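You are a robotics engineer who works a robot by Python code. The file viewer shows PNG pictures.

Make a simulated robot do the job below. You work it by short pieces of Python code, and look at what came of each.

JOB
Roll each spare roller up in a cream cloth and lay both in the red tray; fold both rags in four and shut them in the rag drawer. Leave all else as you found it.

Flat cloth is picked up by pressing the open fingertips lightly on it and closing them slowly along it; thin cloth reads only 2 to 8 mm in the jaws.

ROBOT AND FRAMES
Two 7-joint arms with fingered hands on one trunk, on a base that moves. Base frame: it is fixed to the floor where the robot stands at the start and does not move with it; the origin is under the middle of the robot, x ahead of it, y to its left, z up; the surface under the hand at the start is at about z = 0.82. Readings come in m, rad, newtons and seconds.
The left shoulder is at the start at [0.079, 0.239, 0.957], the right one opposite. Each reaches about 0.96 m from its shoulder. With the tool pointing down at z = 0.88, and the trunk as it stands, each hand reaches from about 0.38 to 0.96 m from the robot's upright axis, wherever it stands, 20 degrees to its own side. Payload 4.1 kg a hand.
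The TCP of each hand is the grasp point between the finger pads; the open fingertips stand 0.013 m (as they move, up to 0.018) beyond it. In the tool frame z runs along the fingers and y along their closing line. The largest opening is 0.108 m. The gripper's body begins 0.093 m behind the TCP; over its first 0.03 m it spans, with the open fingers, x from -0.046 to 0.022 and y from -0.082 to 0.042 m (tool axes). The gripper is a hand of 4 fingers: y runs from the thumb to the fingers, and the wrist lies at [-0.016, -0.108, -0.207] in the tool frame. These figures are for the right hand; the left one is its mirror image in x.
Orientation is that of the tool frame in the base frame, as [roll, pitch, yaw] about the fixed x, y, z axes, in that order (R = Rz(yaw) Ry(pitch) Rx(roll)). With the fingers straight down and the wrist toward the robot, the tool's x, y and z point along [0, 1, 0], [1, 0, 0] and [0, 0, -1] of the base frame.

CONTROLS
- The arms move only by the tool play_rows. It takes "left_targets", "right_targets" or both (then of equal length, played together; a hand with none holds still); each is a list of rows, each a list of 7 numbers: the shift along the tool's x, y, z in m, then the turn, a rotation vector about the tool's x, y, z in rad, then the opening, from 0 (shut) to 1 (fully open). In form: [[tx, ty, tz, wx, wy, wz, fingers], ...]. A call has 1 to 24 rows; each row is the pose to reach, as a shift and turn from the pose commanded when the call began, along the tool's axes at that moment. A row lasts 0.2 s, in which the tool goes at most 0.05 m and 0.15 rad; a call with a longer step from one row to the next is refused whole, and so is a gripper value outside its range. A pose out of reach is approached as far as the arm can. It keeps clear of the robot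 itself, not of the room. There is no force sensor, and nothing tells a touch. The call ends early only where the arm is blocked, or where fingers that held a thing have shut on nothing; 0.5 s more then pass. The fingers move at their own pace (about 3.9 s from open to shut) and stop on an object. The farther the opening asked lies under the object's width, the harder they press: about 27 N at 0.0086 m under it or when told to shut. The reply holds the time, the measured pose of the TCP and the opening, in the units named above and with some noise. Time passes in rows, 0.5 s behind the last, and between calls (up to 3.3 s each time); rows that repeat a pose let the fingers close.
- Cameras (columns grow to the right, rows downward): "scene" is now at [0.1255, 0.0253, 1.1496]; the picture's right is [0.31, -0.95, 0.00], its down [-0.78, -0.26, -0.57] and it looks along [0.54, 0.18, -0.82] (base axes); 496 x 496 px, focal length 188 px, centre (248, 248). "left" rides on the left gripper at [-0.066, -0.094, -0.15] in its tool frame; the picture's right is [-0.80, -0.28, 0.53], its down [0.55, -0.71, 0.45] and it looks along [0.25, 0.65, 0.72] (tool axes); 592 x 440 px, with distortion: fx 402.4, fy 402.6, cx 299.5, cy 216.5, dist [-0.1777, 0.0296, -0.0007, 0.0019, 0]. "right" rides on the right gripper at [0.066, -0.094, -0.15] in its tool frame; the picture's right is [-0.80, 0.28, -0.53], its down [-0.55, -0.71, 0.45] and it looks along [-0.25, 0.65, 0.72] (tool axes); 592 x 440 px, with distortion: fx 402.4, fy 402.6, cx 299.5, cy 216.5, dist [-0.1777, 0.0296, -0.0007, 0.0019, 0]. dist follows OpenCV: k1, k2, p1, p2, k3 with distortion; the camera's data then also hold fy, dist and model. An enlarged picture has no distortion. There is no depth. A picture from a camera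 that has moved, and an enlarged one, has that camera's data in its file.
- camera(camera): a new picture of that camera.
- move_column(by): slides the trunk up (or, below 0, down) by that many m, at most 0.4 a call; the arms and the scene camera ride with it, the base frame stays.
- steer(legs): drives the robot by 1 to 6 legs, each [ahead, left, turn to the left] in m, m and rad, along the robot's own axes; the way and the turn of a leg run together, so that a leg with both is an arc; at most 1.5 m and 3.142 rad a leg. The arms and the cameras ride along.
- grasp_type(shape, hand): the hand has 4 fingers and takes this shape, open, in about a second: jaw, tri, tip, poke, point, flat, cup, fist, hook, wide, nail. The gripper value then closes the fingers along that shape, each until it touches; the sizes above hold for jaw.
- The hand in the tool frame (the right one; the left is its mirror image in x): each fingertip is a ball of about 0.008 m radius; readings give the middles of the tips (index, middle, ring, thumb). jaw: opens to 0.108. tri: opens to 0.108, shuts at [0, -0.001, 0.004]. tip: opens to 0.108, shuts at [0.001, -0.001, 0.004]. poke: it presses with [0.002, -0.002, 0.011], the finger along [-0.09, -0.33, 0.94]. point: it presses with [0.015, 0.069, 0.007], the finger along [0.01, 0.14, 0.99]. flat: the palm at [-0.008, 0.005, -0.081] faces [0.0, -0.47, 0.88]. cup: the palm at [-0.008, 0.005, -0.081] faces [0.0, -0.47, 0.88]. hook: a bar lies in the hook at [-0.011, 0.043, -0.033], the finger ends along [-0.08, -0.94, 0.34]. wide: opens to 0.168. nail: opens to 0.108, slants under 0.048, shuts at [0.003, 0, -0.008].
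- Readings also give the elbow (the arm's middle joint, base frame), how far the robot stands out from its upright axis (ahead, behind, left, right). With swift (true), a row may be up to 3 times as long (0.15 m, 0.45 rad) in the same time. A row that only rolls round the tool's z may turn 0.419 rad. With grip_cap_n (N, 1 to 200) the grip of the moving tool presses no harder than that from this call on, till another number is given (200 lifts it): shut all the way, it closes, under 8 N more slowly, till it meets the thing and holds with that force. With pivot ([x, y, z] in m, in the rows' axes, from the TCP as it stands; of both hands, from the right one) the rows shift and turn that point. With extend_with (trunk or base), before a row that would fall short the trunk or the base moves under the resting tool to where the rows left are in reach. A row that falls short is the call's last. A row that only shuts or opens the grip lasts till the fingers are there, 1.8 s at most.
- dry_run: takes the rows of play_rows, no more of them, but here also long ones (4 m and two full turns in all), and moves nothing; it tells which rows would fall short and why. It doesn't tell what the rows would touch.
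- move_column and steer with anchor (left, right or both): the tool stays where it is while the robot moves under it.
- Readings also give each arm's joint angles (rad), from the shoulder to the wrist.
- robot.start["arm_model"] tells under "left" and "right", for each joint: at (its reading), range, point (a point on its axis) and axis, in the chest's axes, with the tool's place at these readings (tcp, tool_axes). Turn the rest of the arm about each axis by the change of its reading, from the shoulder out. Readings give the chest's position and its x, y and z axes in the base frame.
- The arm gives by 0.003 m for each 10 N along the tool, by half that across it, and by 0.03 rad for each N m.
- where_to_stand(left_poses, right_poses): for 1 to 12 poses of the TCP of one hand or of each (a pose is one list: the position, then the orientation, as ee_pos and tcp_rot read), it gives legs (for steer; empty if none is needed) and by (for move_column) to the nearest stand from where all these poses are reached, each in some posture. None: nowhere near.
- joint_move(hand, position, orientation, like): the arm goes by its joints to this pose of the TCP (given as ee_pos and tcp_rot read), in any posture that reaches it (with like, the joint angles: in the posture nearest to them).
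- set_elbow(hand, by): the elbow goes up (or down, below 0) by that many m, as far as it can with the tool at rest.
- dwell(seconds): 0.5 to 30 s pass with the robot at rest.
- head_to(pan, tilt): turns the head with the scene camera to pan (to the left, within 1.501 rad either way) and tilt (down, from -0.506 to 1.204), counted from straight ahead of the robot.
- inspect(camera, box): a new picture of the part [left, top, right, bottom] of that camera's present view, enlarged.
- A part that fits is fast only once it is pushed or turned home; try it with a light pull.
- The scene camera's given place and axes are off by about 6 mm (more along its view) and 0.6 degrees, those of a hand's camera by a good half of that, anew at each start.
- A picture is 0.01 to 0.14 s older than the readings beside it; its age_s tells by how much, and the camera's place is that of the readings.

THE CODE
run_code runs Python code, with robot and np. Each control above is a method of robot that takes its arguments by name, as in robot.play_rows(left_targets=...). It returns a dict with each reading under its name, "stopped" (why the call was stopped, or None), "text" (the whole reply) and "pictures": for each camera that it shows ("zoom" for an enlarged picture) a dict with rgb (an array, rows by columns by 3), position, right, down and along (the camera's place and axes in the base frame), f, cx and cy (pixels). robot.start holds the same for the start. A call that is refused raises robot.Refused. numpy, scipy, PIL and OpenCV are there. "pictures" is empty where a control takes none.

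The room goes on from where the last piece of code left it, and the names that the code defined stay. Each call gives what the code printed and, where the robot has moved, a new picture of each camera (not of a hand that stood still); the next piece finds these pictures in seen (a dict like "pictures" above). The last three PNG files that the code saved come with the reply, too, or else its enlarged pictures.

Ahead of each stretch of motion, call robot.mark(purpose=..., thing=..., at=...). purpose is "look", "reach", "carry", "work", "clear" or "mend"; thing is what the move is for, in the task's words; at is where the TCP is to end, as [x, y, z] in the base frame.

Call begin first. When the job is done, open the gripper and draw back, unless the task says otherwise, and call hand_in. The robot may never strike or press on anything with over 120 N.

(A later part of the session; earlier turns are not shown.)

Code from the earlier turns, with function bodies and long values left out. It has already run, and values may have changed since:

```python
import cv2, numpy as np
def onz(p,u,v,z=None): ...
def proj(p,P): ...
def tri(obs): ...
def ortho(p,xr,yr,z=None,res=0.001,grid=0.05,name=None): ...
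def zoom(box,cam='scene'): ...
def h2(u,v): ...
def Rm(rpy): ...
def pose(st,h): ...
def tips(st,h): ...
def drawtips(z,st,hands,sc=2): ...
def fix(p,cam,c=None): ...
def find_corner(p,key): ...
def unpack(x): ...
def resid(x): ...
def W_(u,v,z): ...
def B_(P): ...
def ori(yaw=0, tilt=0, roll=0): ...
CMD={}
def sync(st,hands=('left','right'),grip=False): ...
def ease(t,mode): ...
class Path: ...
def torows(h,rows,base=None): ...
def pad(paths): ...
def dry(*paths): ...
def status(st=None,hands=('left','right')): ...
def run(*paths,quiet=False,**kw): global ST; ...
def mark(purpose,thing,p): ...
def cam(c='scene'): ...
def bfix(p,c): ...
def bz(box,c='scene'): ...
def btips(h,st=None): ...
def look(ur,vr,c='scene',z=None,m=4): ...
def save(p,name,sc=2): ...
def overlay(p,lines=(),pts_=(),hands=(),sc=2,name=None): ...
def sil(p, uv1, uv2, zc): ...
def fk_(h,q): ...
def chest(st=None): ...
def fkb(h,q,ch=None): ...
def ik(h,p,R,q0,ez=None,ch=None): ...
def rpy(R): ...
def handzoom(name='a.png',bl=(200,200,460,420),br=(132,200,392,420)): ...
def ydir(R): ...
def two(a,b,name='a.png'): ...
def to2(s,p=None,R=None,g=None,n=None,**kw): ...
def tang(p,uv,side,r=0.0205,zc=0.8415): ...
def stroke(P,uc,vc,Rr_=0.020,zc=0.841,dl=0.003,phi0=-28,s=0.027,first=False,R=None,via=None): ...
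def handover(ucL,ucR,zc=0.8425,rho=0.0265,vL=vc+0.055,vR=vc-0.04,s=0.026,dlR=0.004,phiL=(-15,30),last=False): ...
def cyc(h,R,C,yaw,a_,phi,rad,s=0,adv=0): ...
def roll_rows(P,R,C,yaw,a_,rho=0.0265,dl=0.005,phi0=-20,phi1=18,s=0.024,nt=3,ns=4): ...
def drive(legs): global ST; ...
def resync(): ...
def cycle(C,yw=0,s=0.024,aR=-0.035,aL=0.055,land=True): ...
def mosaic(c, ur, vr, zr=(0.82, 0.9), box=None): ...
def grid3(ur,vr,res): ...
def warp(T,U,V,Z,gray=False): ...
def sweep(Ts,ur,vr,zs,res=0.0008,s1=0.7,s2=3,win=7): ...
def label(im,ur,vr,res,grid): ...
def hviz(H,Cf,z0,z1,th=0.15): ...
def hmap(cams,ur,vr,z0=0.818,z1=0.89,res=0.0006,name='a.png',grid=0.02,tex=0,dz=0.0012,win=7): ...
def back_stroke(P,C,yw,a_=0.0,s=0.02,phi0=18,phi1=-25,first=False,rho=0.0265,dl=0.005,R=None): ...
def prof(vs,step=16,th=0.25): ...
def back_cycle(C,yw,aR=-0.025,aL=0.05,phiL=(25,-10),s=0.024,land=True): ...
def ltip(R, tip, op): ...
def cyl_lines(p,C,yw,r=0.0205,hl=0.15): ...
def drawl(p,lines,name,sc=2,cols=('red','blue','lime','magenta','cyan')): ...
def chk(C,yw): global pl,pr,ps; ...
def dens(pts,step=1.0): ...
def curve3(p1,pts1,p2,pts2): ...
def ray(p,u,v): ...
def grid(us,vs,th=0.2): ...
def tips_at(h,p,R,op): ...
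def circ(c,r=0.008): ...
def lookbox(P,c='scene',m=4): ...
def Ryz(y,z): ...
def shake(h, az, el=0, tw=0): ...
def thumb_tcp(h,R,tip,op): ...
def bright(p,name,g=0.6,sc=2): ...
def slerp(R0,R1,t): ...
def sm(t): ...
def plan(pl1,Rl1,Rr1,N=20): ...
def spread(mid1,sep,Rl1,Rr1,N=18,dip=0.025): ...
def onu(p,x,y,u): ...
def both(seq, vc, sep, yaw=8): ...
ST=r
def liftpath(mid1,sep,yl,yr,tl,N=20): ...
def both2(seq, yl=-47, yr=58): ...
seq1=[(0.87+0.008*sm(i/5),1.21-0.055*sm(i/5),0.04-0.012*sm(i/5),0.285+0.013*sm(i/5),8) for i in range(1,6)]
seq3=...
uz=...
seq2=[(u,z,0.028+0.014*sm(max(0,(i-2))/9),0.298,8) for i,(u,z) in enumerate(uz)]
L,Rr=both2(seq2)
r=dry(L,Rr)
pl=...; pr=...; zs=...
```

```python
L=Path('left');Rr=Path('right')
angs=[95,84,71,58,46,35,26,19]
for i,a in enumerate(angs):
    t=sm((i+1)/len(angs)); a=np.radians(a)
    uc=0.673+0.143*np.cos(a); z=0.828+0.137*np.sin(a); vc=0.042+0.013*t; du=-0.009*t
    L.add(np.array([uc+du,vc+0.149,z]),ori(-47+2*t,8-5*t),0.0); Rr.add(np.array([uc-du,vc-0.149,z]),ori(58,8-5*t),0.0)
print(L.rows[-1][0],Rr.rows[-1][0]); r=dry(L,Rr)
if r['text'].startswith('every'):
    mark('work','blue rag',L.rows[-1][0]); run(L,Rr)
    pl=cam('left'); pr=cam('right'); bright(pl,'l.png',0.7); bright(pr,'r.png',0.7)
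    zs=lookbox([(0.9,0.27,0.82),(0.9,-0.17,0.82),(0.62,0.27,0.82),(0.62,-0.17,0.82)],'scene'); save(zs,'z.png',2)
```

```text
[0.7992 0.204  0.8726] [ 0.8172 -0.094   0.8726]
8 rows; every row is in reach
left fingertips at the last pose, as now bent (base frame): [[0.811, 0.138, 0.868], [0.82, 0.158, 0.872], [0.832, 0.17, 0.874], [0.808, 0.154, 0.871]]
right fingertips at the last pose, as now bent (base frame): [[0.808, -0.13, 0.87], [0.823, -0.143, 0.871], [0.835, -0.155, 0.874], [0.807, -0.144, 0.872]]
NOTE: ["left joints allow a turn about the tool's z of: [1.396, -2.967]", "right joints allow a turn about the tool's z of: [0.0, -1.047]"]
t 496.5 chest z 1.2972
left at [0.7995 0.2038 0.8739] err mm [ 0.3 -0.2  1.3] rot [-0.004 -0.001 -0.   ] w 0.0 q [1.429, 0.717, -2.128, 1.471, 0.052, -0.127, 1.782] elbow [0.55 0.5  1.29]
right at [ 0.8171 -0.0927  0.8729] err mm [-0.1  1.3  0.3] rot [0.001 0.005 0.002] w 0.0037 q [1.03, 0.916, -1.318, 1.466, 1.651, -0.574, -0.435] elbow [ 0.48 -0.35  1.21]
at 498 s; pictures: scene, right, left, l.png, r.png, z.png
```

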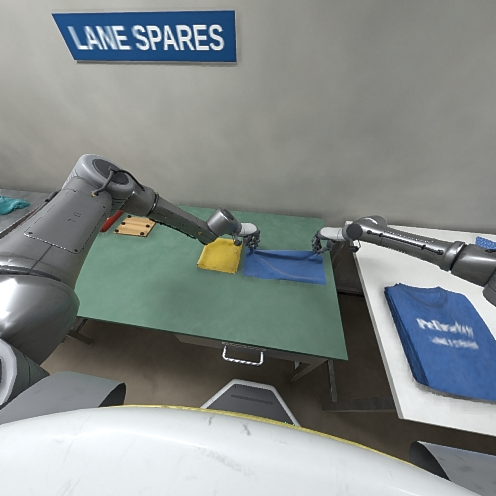

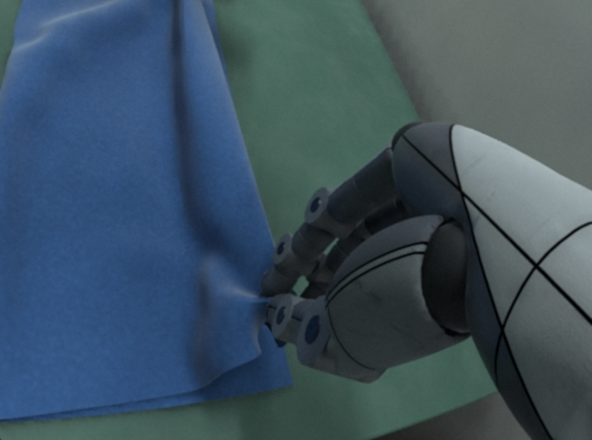

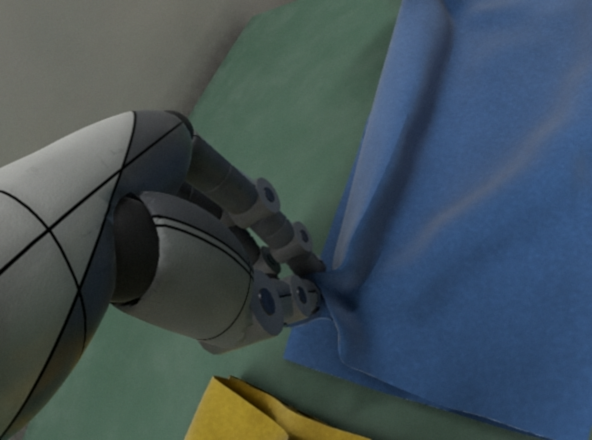

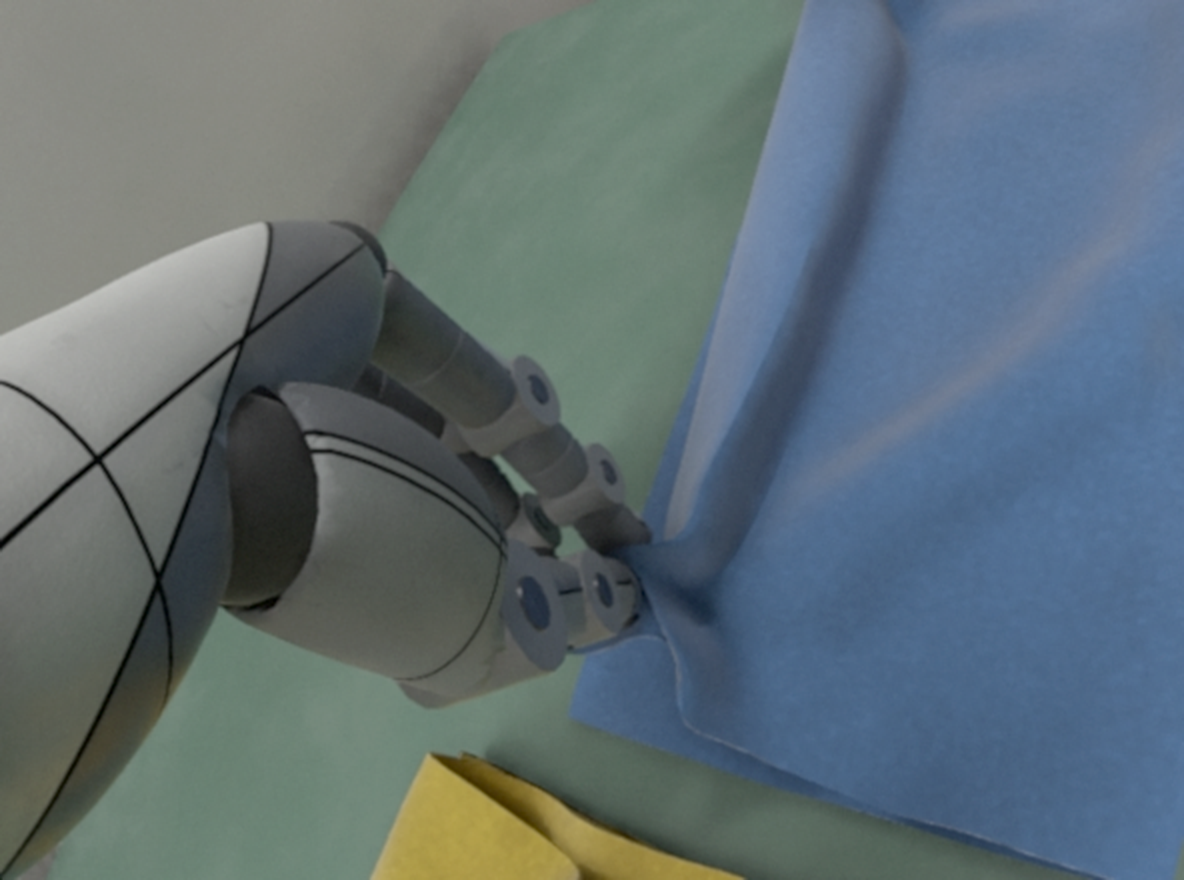

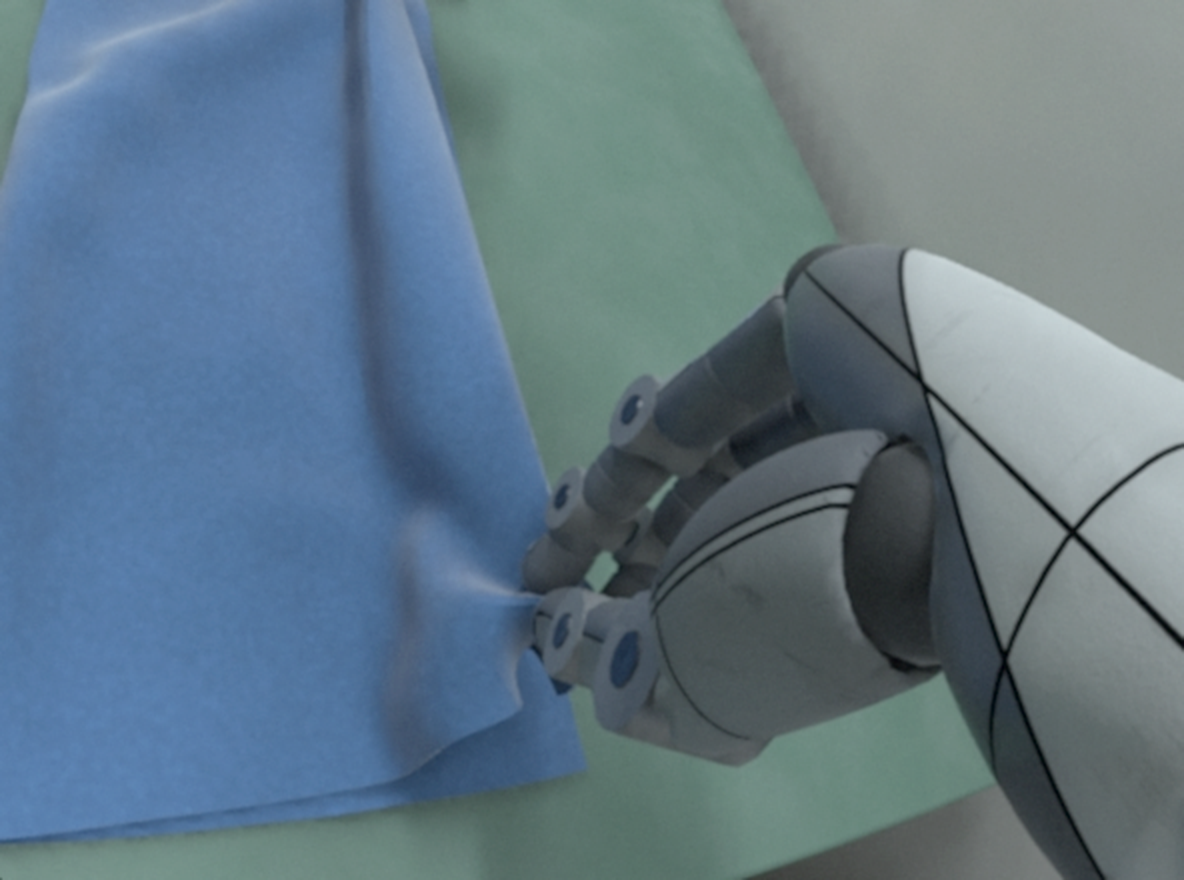

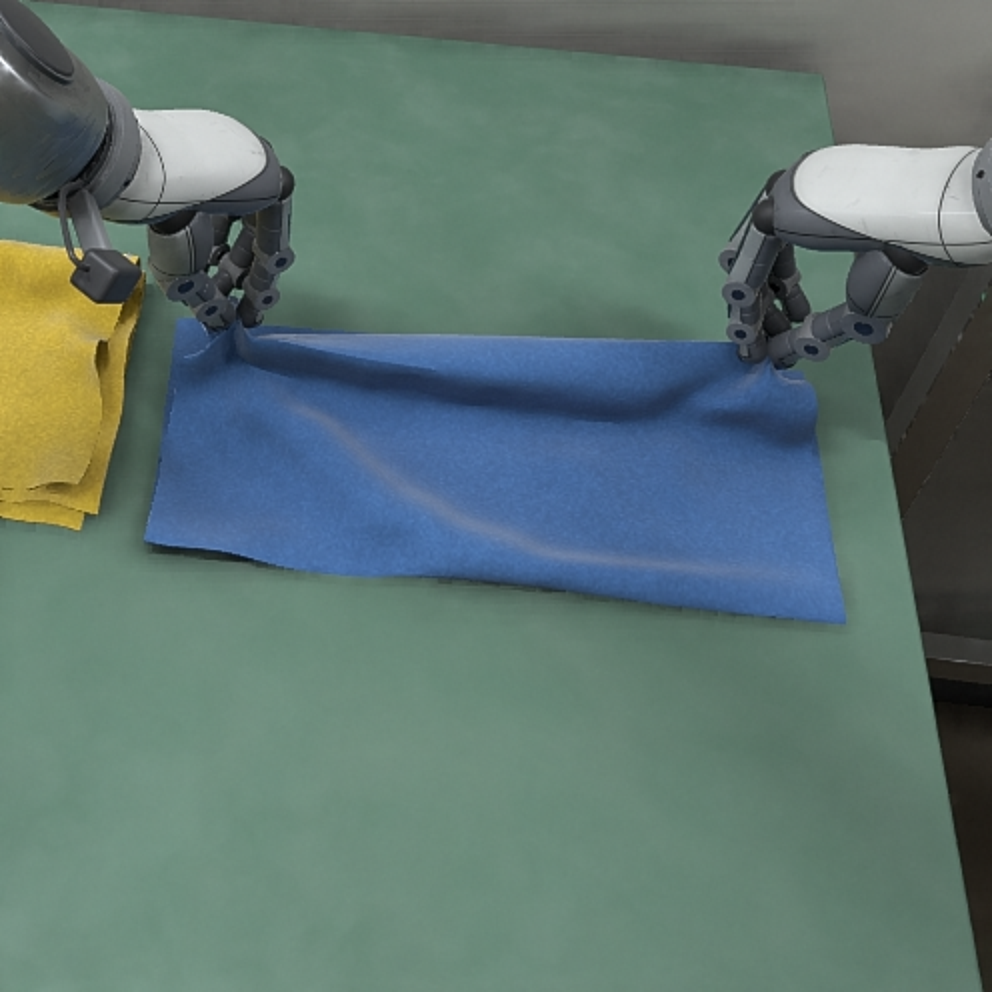

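```python
for zz in (0.825,0.832):
    print(zz,'near left',onz(zs,*h2(145,541),zz),'near mid',onz(zs,*h2(480,580),zz),'near right',onz(zs,*h2(845,623),zz))
print('far left',onz(pl,*h2(570,714),0.823),onz(zs,*h2(176,320),0.823),'far right',onz(pr,*h2(586,770),0.823))
print('left side knee',tri([(pl,*h2(685,722)),(zs,*h2(184,357))]))
print('left side touch',onz(pl,*h2(880,815),0.826))
print('right knee',tri([(pr,*h2(521,708)),(zs,*h2(808,381))]))
print('right foot',onz(pr,*h2(400,778),0.826),onz(pr,*h2(400,778),0.835), tri([(pr,*h2(400,778)),(zs,*h2(815,445))]))
print('valley',tri([(pr,*h2(365,350)),(zs,*h2(600,418))]))
ortho(zs,(0.6,0.9),(-0.2,0.3),z=0.827,res=0.0005,name='o.png')
```

```text
0.825 near left [0.6784 0.2253 0.825 ] near mid [0.6808 0.0546 0.825 ] near right [ 0.683 -0.124  0.825]
0.832 near left [0.674  0.2244 0.832 ] near mid [0.6763 0.0554 0.832 ] near right [ 0.6785 -0.1213  0.832 ]
far left [0.8308 0.2324 0.823 ] [0.8312 0.2336 0.823 ] far right [ 0.8446 -0.1226  0.823 ]
left side knee (array([0.7753, 0.2218, 0.8562]), [0.0021114107781372393, 0.002111410778137446])
left side touch [0.7351 0.2269 0.826 ]
right knee (array([ 0.8073, -0.1095,  0.8587]), [0.0006821240657744817, 0.0006821240657744979])
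right foot [ 0.7884 -0.1185  0.826 ] [ 0.7849 -0.1195  0.835 ] (array([ 0.7866, -0.1188,  0.8319]), [0.0005374339084485131, 0.0005374339084484118])
valley (array([ 0.7837, -0.0036,  0.8401]), [0.0016096260619886669, 0.0016096260619887027])
at 498 s; pictures: o.png
```

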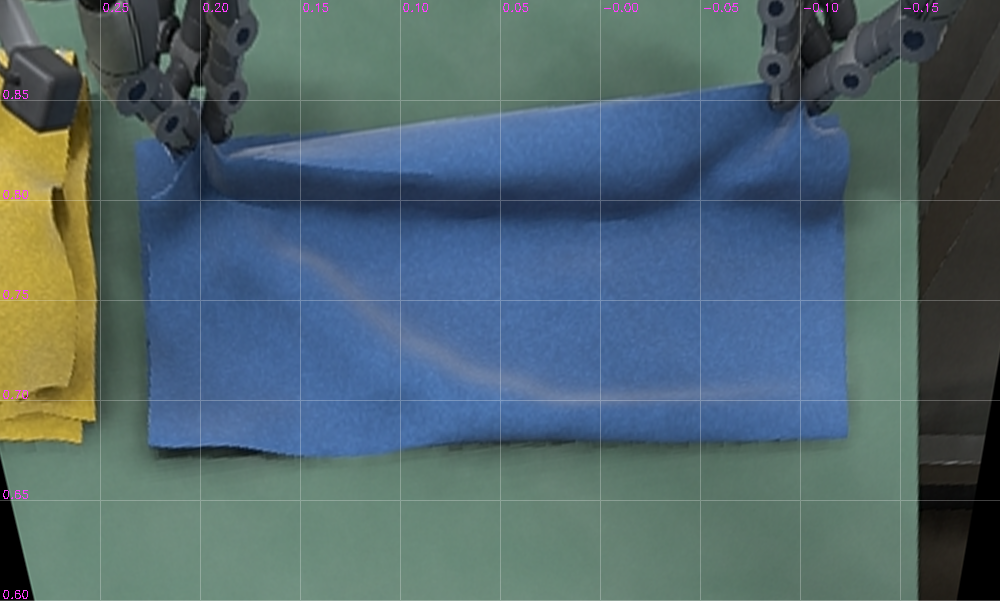

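```python
L=Path('left');Rr=Path('right')
for (ul,ur,z,g) in [(0.802,0.822,0.864,0),(0.805,0.826,0.855,0),(0.803,0.824,0.846,0),(0.800,0.821,0.841,0),(0.799,0.820,0.839,0)]:
    L.add(np.array([ul,0.204,z]),ori(-45,3),g); Rr.add(np.array([ur,-0.094,z]),ori(58,3),g)
r=dry(L,Rr)
if r['text'].startswith('every'):
    mark('work','blue rag',L.rows[-1][0]); run(L,Rr)
    pl=cam('left'); pr=cam('right'); bright(pl,'l.png',0.7); bright(pr,'r.png',0.7)
    zs=lookbox([(0.9,0.27,0.82),(0.9,-0.17,0.82),(0.62,0.27,0.82),(0.62,-0.17,0.82)],'scene'); save(zs,'z.png',2)
print(ST['text'])
```

```text
5 rows; every row is in reach
left fingertips at the last pose, as now bent (base frame): [[0.811, 0.138, 0.834], [0.82, 0.158, 0.838], [0.832, 0.17, 0.84], [0.808, 0.154, 0.838]]
right fingertips at the last pose, as now bent (base frame): [[0.811, -0.13, 0.836], [0.825, -0.144, 0.837], [0.838, -0.156, 0.84], [0.81, -0.144, 0.839]]
NOTE: ["left joints allow a turn about the tool's z of: [1.222, -2.793]", "right joints allow a turn about the tool's z of: [0.0, -0.873]"]
t 502.9 chest z 1.2969
left at [0.7993 0.2036 0.8396] err mm [ 0.3 -0.4  0.6] rot [-0.004 -0.004  0.002] w 0.0 q [1.34, 0.684, -2.08, 1.396, 0.033, -0.126, 1.745] elbow [0.55 0.5  1.25]
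right at [ 0.8204 -0.0931  0.8399] err mm [0.4 0.9 0.9] rot [0.    0.003 0.002] w 0.0037 q [1.004, 0.86, -1.326, 1.377, 1.688, -0.548, -0.517] elbow [ 0.48 -0.33  1.19]
t: 502.9
left_ee_pos: [0.8102, 0.1545, 0.8396]
left_tcp_rot: [3.084, 0.0, 0.726]
left_grip_width: 0.0
left_shape: jaw
left_fingertips: [[-0.0101, 0.0116, 0.0059], [0.0106, 0.0042, 0.0018], [0.027, 0.0026, -0.0002], [-0.0019, -0.0009, 0.0027]]
left_joint angles: [1.34, 0.684, -2.08, 1.396, 0.033, -0.126, 1.745]
left_elbow: [0.5781, 0.467, 1.254]
right_ee_pos: [0.8132, -0.1429, 0.8399]
right_tcp_rot: [3.091, -0.003, 2.524]
right_grip_width: 0.0037
right_shape: jaw
right_fingertips: [[0.0092, 0.0106, 0.0031], [-0.0105, 0.0067, 0.0034], [-0.0266, 0.005, -0.0001], [0.0015, -0.0015, 0.0003]]
right_joint angles: [1.004, 0.86, -1.326, 1.377, 1.688, -0.548, -0.517]
right_elbow: [0.463, -0.362, 1.191]
left joints allow a turn about the tool's z of: [1.222, -2.793]
right joints allow a turn about the tool's z of: [0.0, -0.873]
trunk travel left (down, up): [-0.804, 0.136]
robot x, y, heading: [0.1122, 0.1173, -0.064]
stands out: [0.77, 0.29, 0.46, 0.53]
chest position: [0.1187, 0.1178, 1.2969]
chest axes: [[0.9981, -0.0615, -0.0049], [0.0615, 0.9981, 0.0005], [0.0049, -0.0008, 1.0]]
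head pan, tilt: [0.15, 0.85]
at 503 s; pictures: scene, right, left, l.png, r.png, z.png
```

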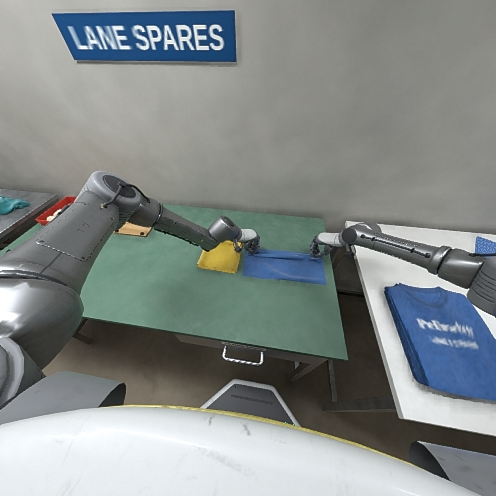

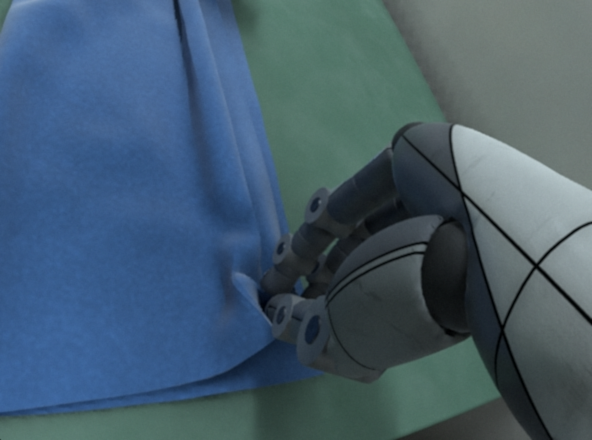

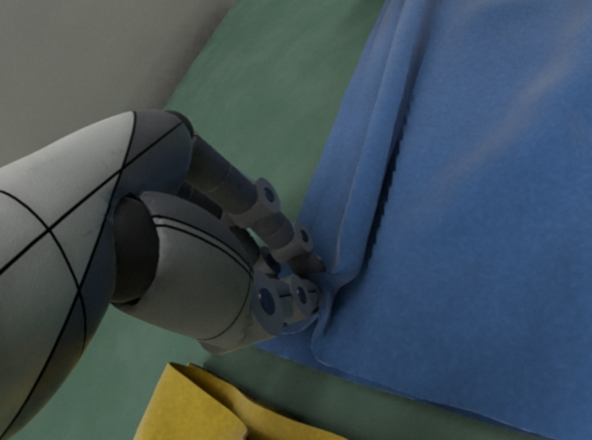

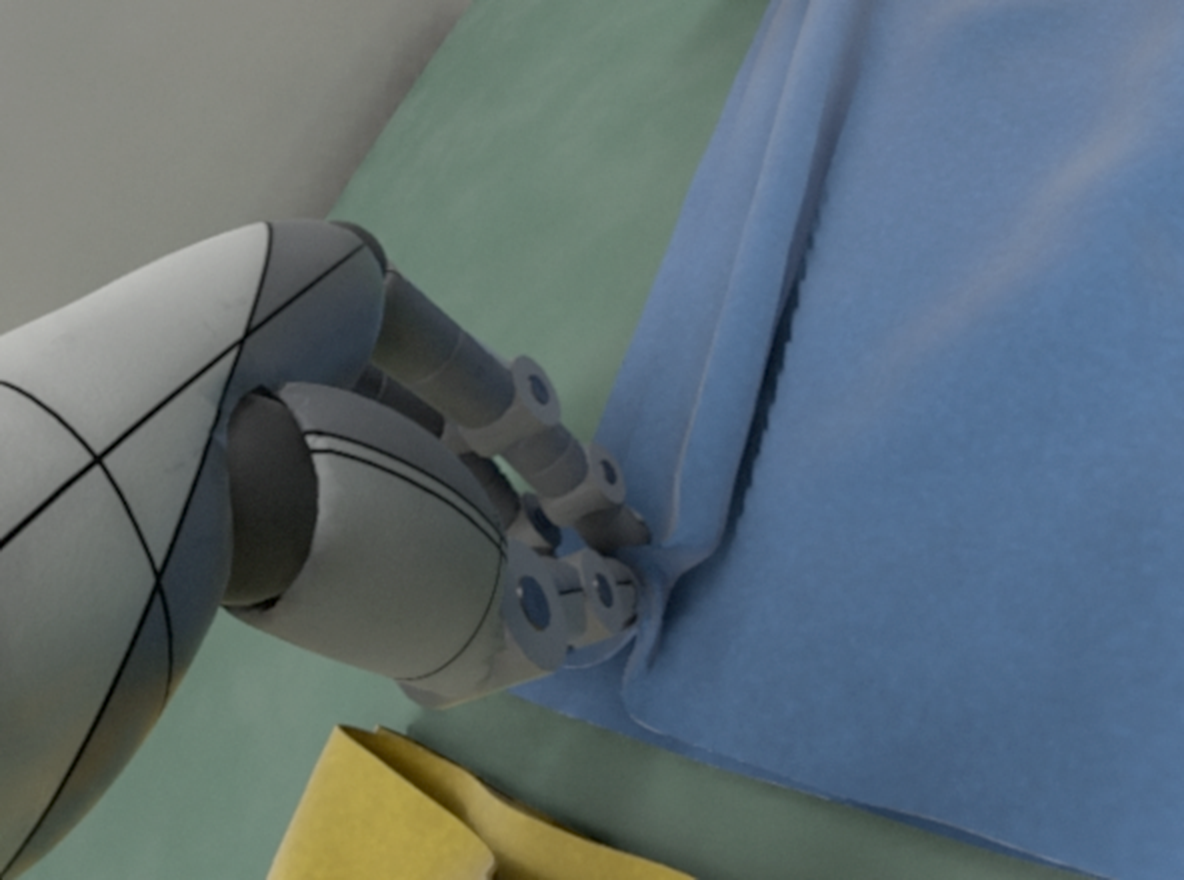

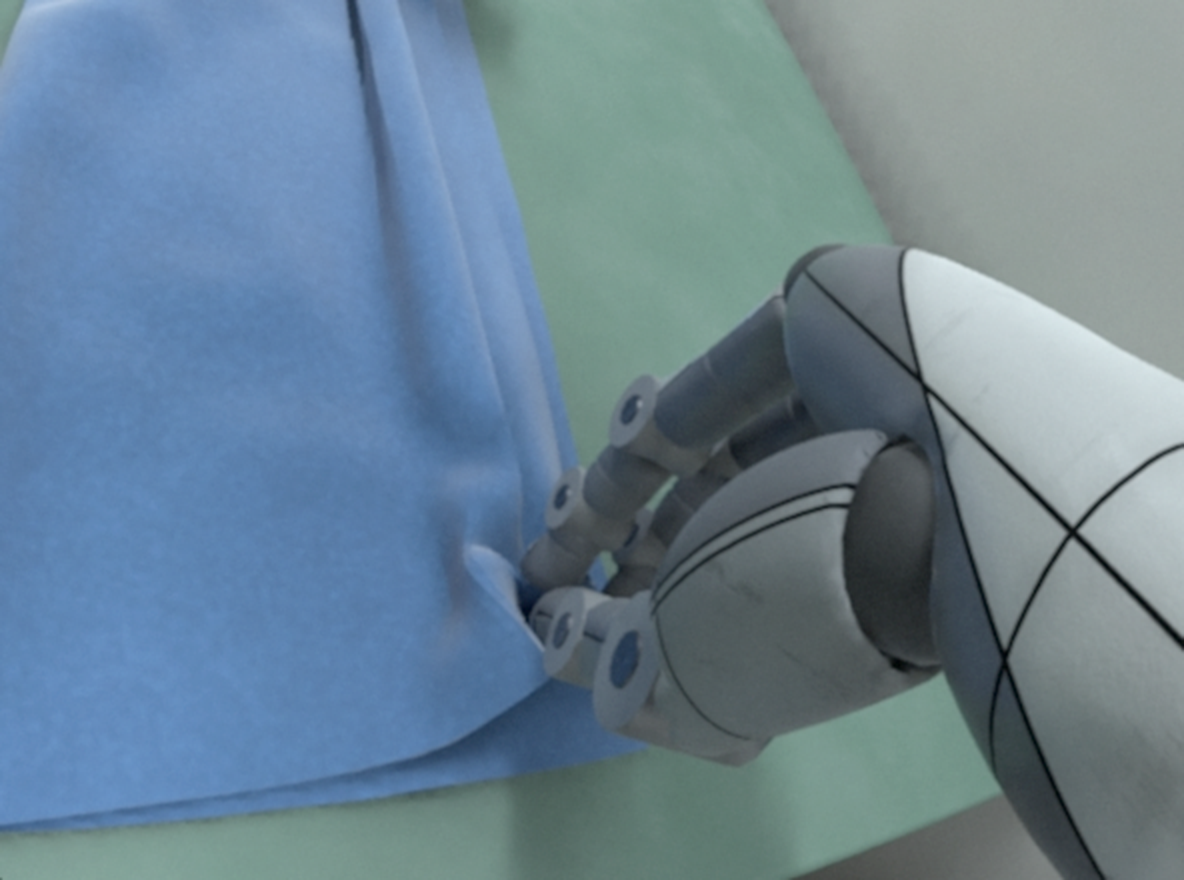

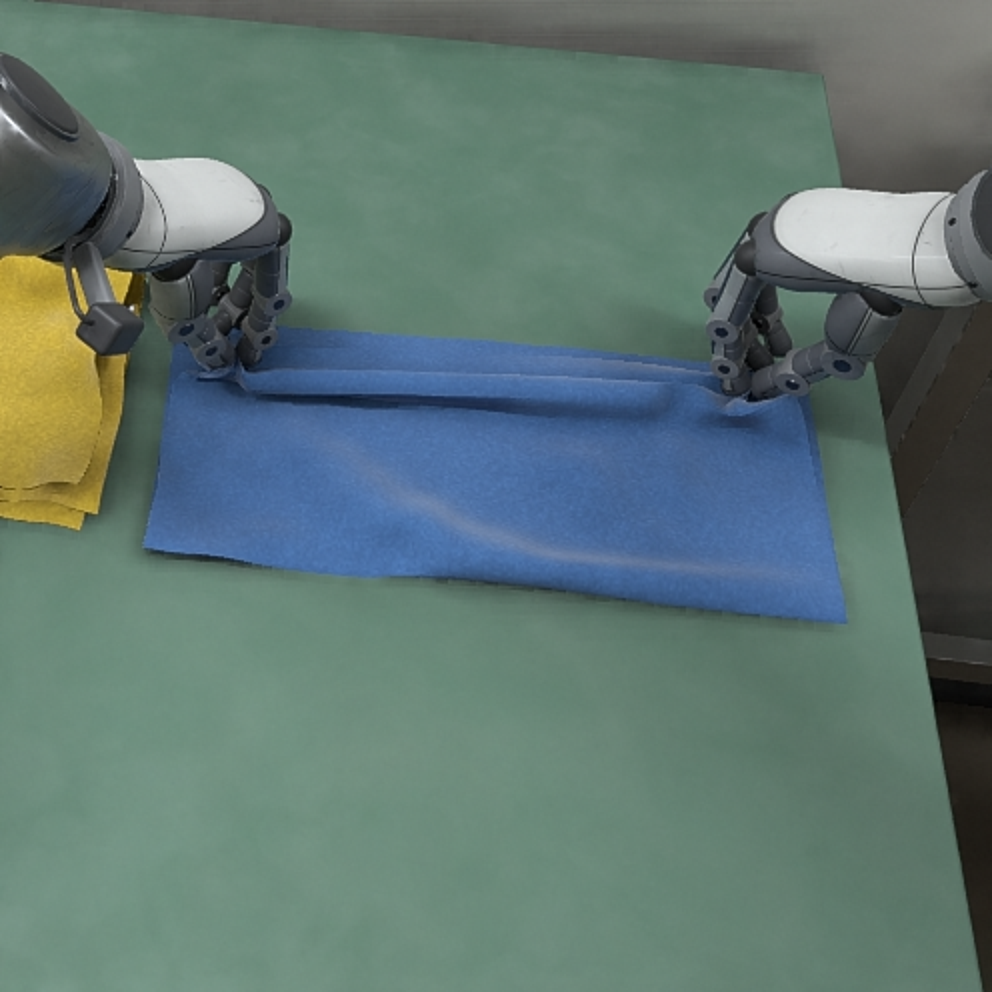

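```python
L=Path('left');Rr=Path('right')
for (ul,ur,z,g) in [(0.805,0.824,0.847,0),(0.814,0.830,0.851,0),(0.821,0.835,0.849,0),(0.820,0.834,0.842,0),(0.818,0.832,0.839,0)]:
    L.add(np.array([ul,0.204,z]),ori(-45,3),g); Rr.add(np.array([ur,-0.094,z]),ori(58,3),g)
r=dry(L,Rr)
if r['text'].startswith('every'):
    mark('work','blue rag',L.rows[-1][0]); run(L,Rr)
    pl=cam('left'); pr=cam('right'); bright(pl,'l.png',0.7); bright(pr,'r.png',0.7)
    zs=lookbox([(0.9,0.27,0.82),(0.9,-0.17,0.82),(0.62,0.27,0.82),(0.62,-0.17,0.82)],'scene'); save(zs,'z.png',2)
```

```text
5 rows; every row is in reach
left fingertips at the last pose, as now bent (base frame): [[0.83, 0.137, 0.834], [0.839, 0.157, 0.838], [0.851, 0.169, 0.84], [0.827, 0.152, 0.838]]
right fingertips at the last pose, as now bent (base frame): [[0.823, -0.131, 0.836], [0.837, -0.145, 0.837], [0.85, -0.156, 0.84], [0.822, -0.145, 0.839]]
NOTE: ["left joints allow a turn about the tool's z of: [1.047, -2.618]", "right joints allow a turn about the tool's z of: [0.0, -0.698]"]
t 504.4 chest z 1.2969
left at [0.818  0.2033 0.84  ] err mm [ 0.  -0.7  1. ] rot [-0.004 -0.004 -0.   ] w 0.0 q [1.346, 0.653, -2.087, 1.319, 0.072, -0.072, 1.728] elbow [0.55 0.49 1.25]
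right at [ 0.8323 -0.0934  0.8395] err mm [0.3 0.6 0.5] rot [-0.     0.003  0.002] w 0.0037 q [1.005, 0.829, -1.295, 1.312, 1.721, -0.583, -0.572] elbow [ 0.49 -0.32  1.19]
at 504 s; pictures: scene, right, left, l.png, r.png, z.png
```

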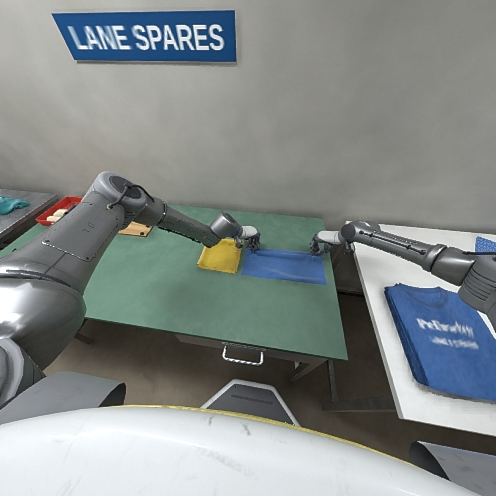

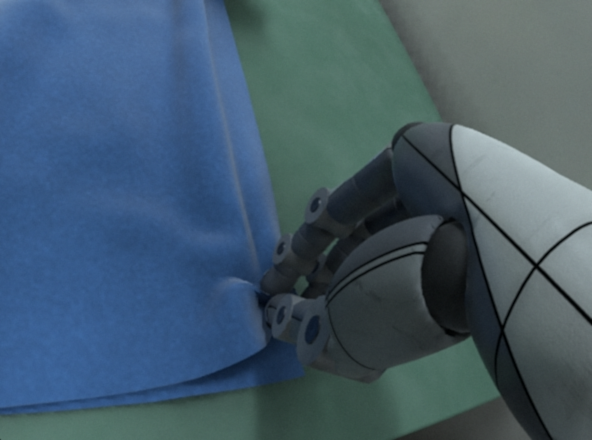

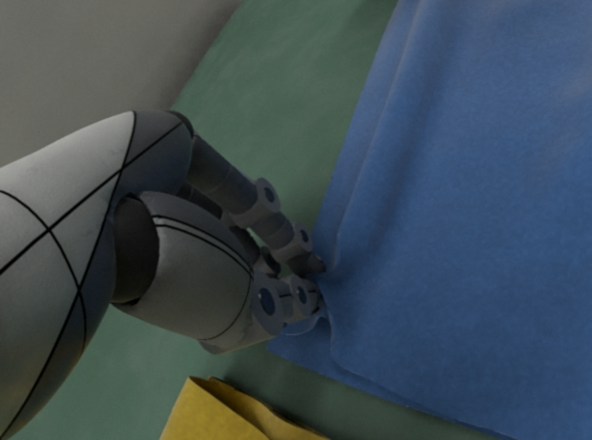

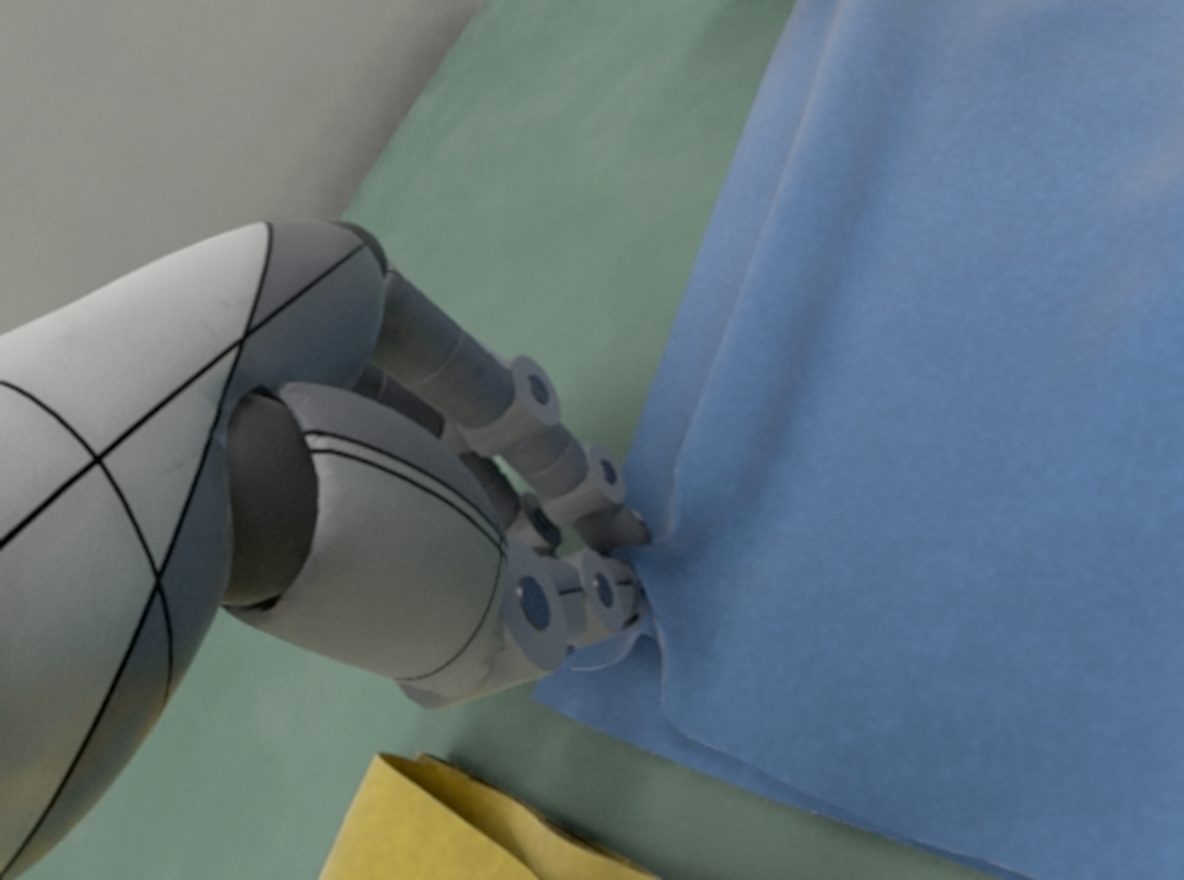

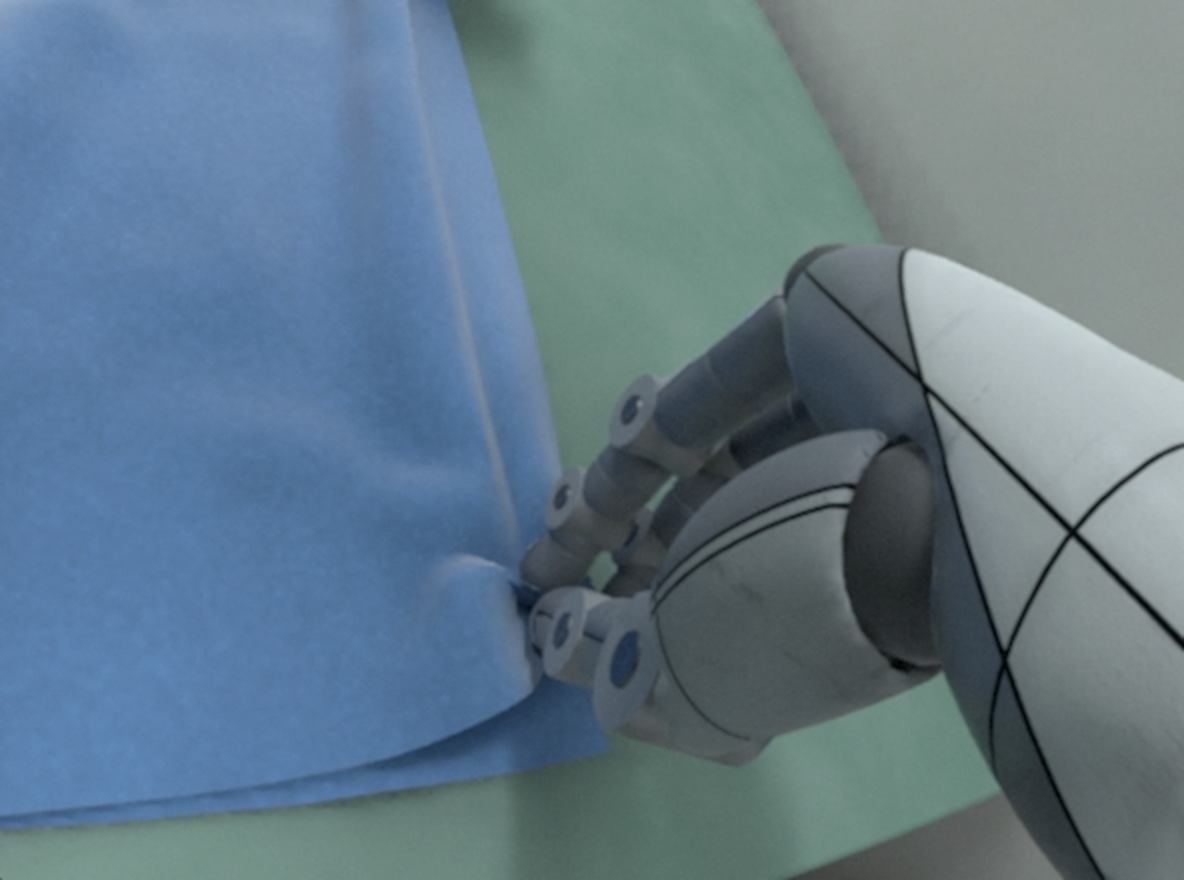

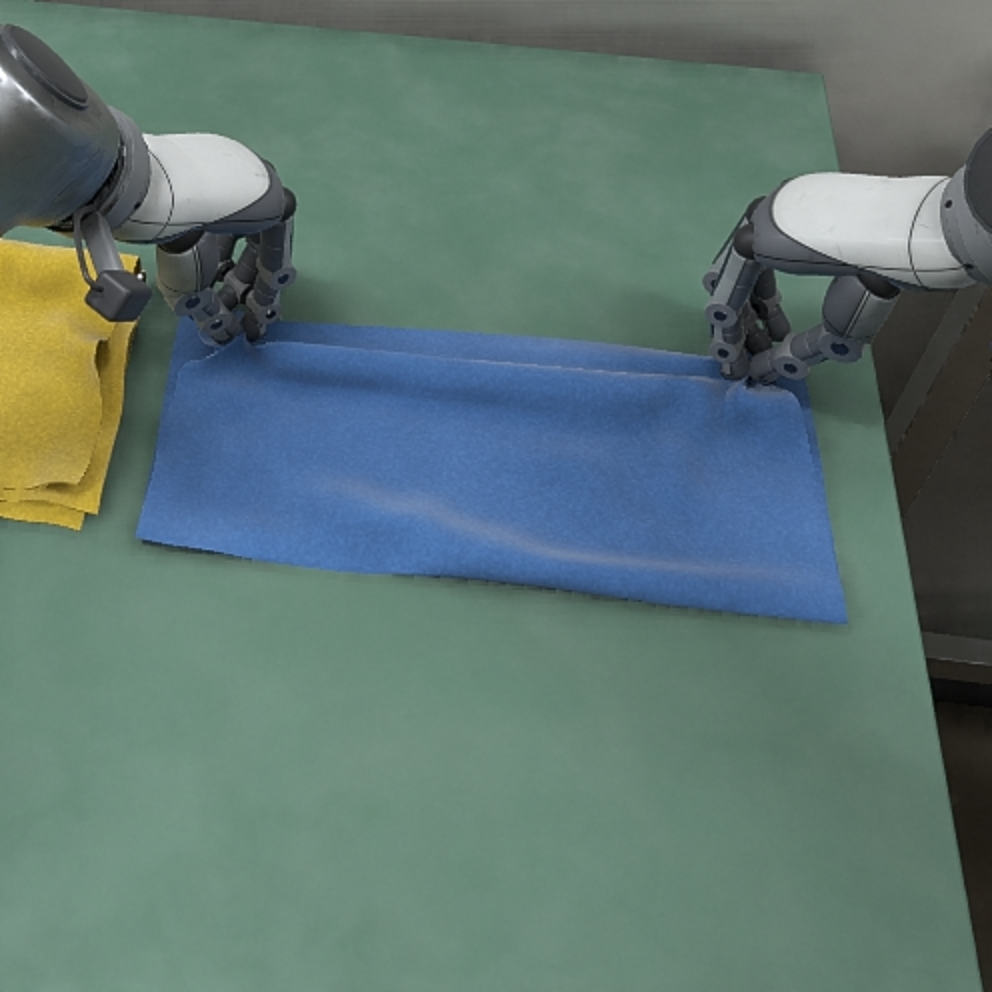

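```python
L=Path('left');Rr=Path('right')
pL=CMD['left'][0].copy(); pR=CMD['right'][0].copy()
for i,(dz,g) in enumerate([(0.001,0.08),(0.002,0.16),(0.003,0.22),(0.004,0.26),(0.007,0.28),(0.014,0.28),(0.026,0.28),(0.042,0.28)]):
    o=0.004*min(1,(i+1)/4)
    L.add(pL+[0,o,dz],ori(-45,3),g); Rr.add(pR+[0,-o,dz],ori(58,3),g)
r=dry(L,Rr)
if r['text'].startswith('every'):
    mark('clear','blue rag',L.rows[-1][0]); run(L,Rr)
    pl=cam('left'); pr=cam('right'); bright(pl,'l.png',0.7); bright(pr,'r.png',0.7)
    zs=lookbox([(0.9,0.27,0.82),(0.9,-0.17,0.82),(0.62,0.27,0.82),(0.62,-0.17,0.82)],'scene'); save(zs,'z.png',2)
```

```text
8 rows; every row is in reach
left fingertips at the last pose, as now bent (base frame): [[0.83, 0.141, 0.876], [0.839, 0.161, 0.88], [0.851, 0.173, 0.882], [0.827, 0.156, 0.88]]
right fingertips at the last pose, as now bent (base frame): [[0.822, -0.135, 0.878], [0.837, -0.149, 0.879], [0.849, -0.16, 0.882], [0.822, -0.149, 0.881]]
NOTE: ["left joints allow a turn about the tool's z of: [1.222, -2.793]", "right joints allow a turn about the tool's z of: [0.0, -0.873]"]
t 506.6 chest z 1.297
left at [0.8182 0.2083 0.8817] err mm [0.2 0.3 0.7] rot [-0.002 -0.005 -0.   ] w 0.0313 q [1.443, 0.703, -2.136, 1.414, 0.101, -0.077, 1.751] elbow [0.55 0.5  1.29]
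right at [ 0.8321 -0.0977  0.8818] err mm [0.1 0.3 0.8] rot [-0.     0.003  0.002] w 0.0279 q [1.058, 0.899, -1.311, 1.405, 1.714, -0.602, -0.499] elbow [ 0.49 -0.34  1.21]
at 507 s; pictures: scene, right, left, l.png, r.png, z.png
```

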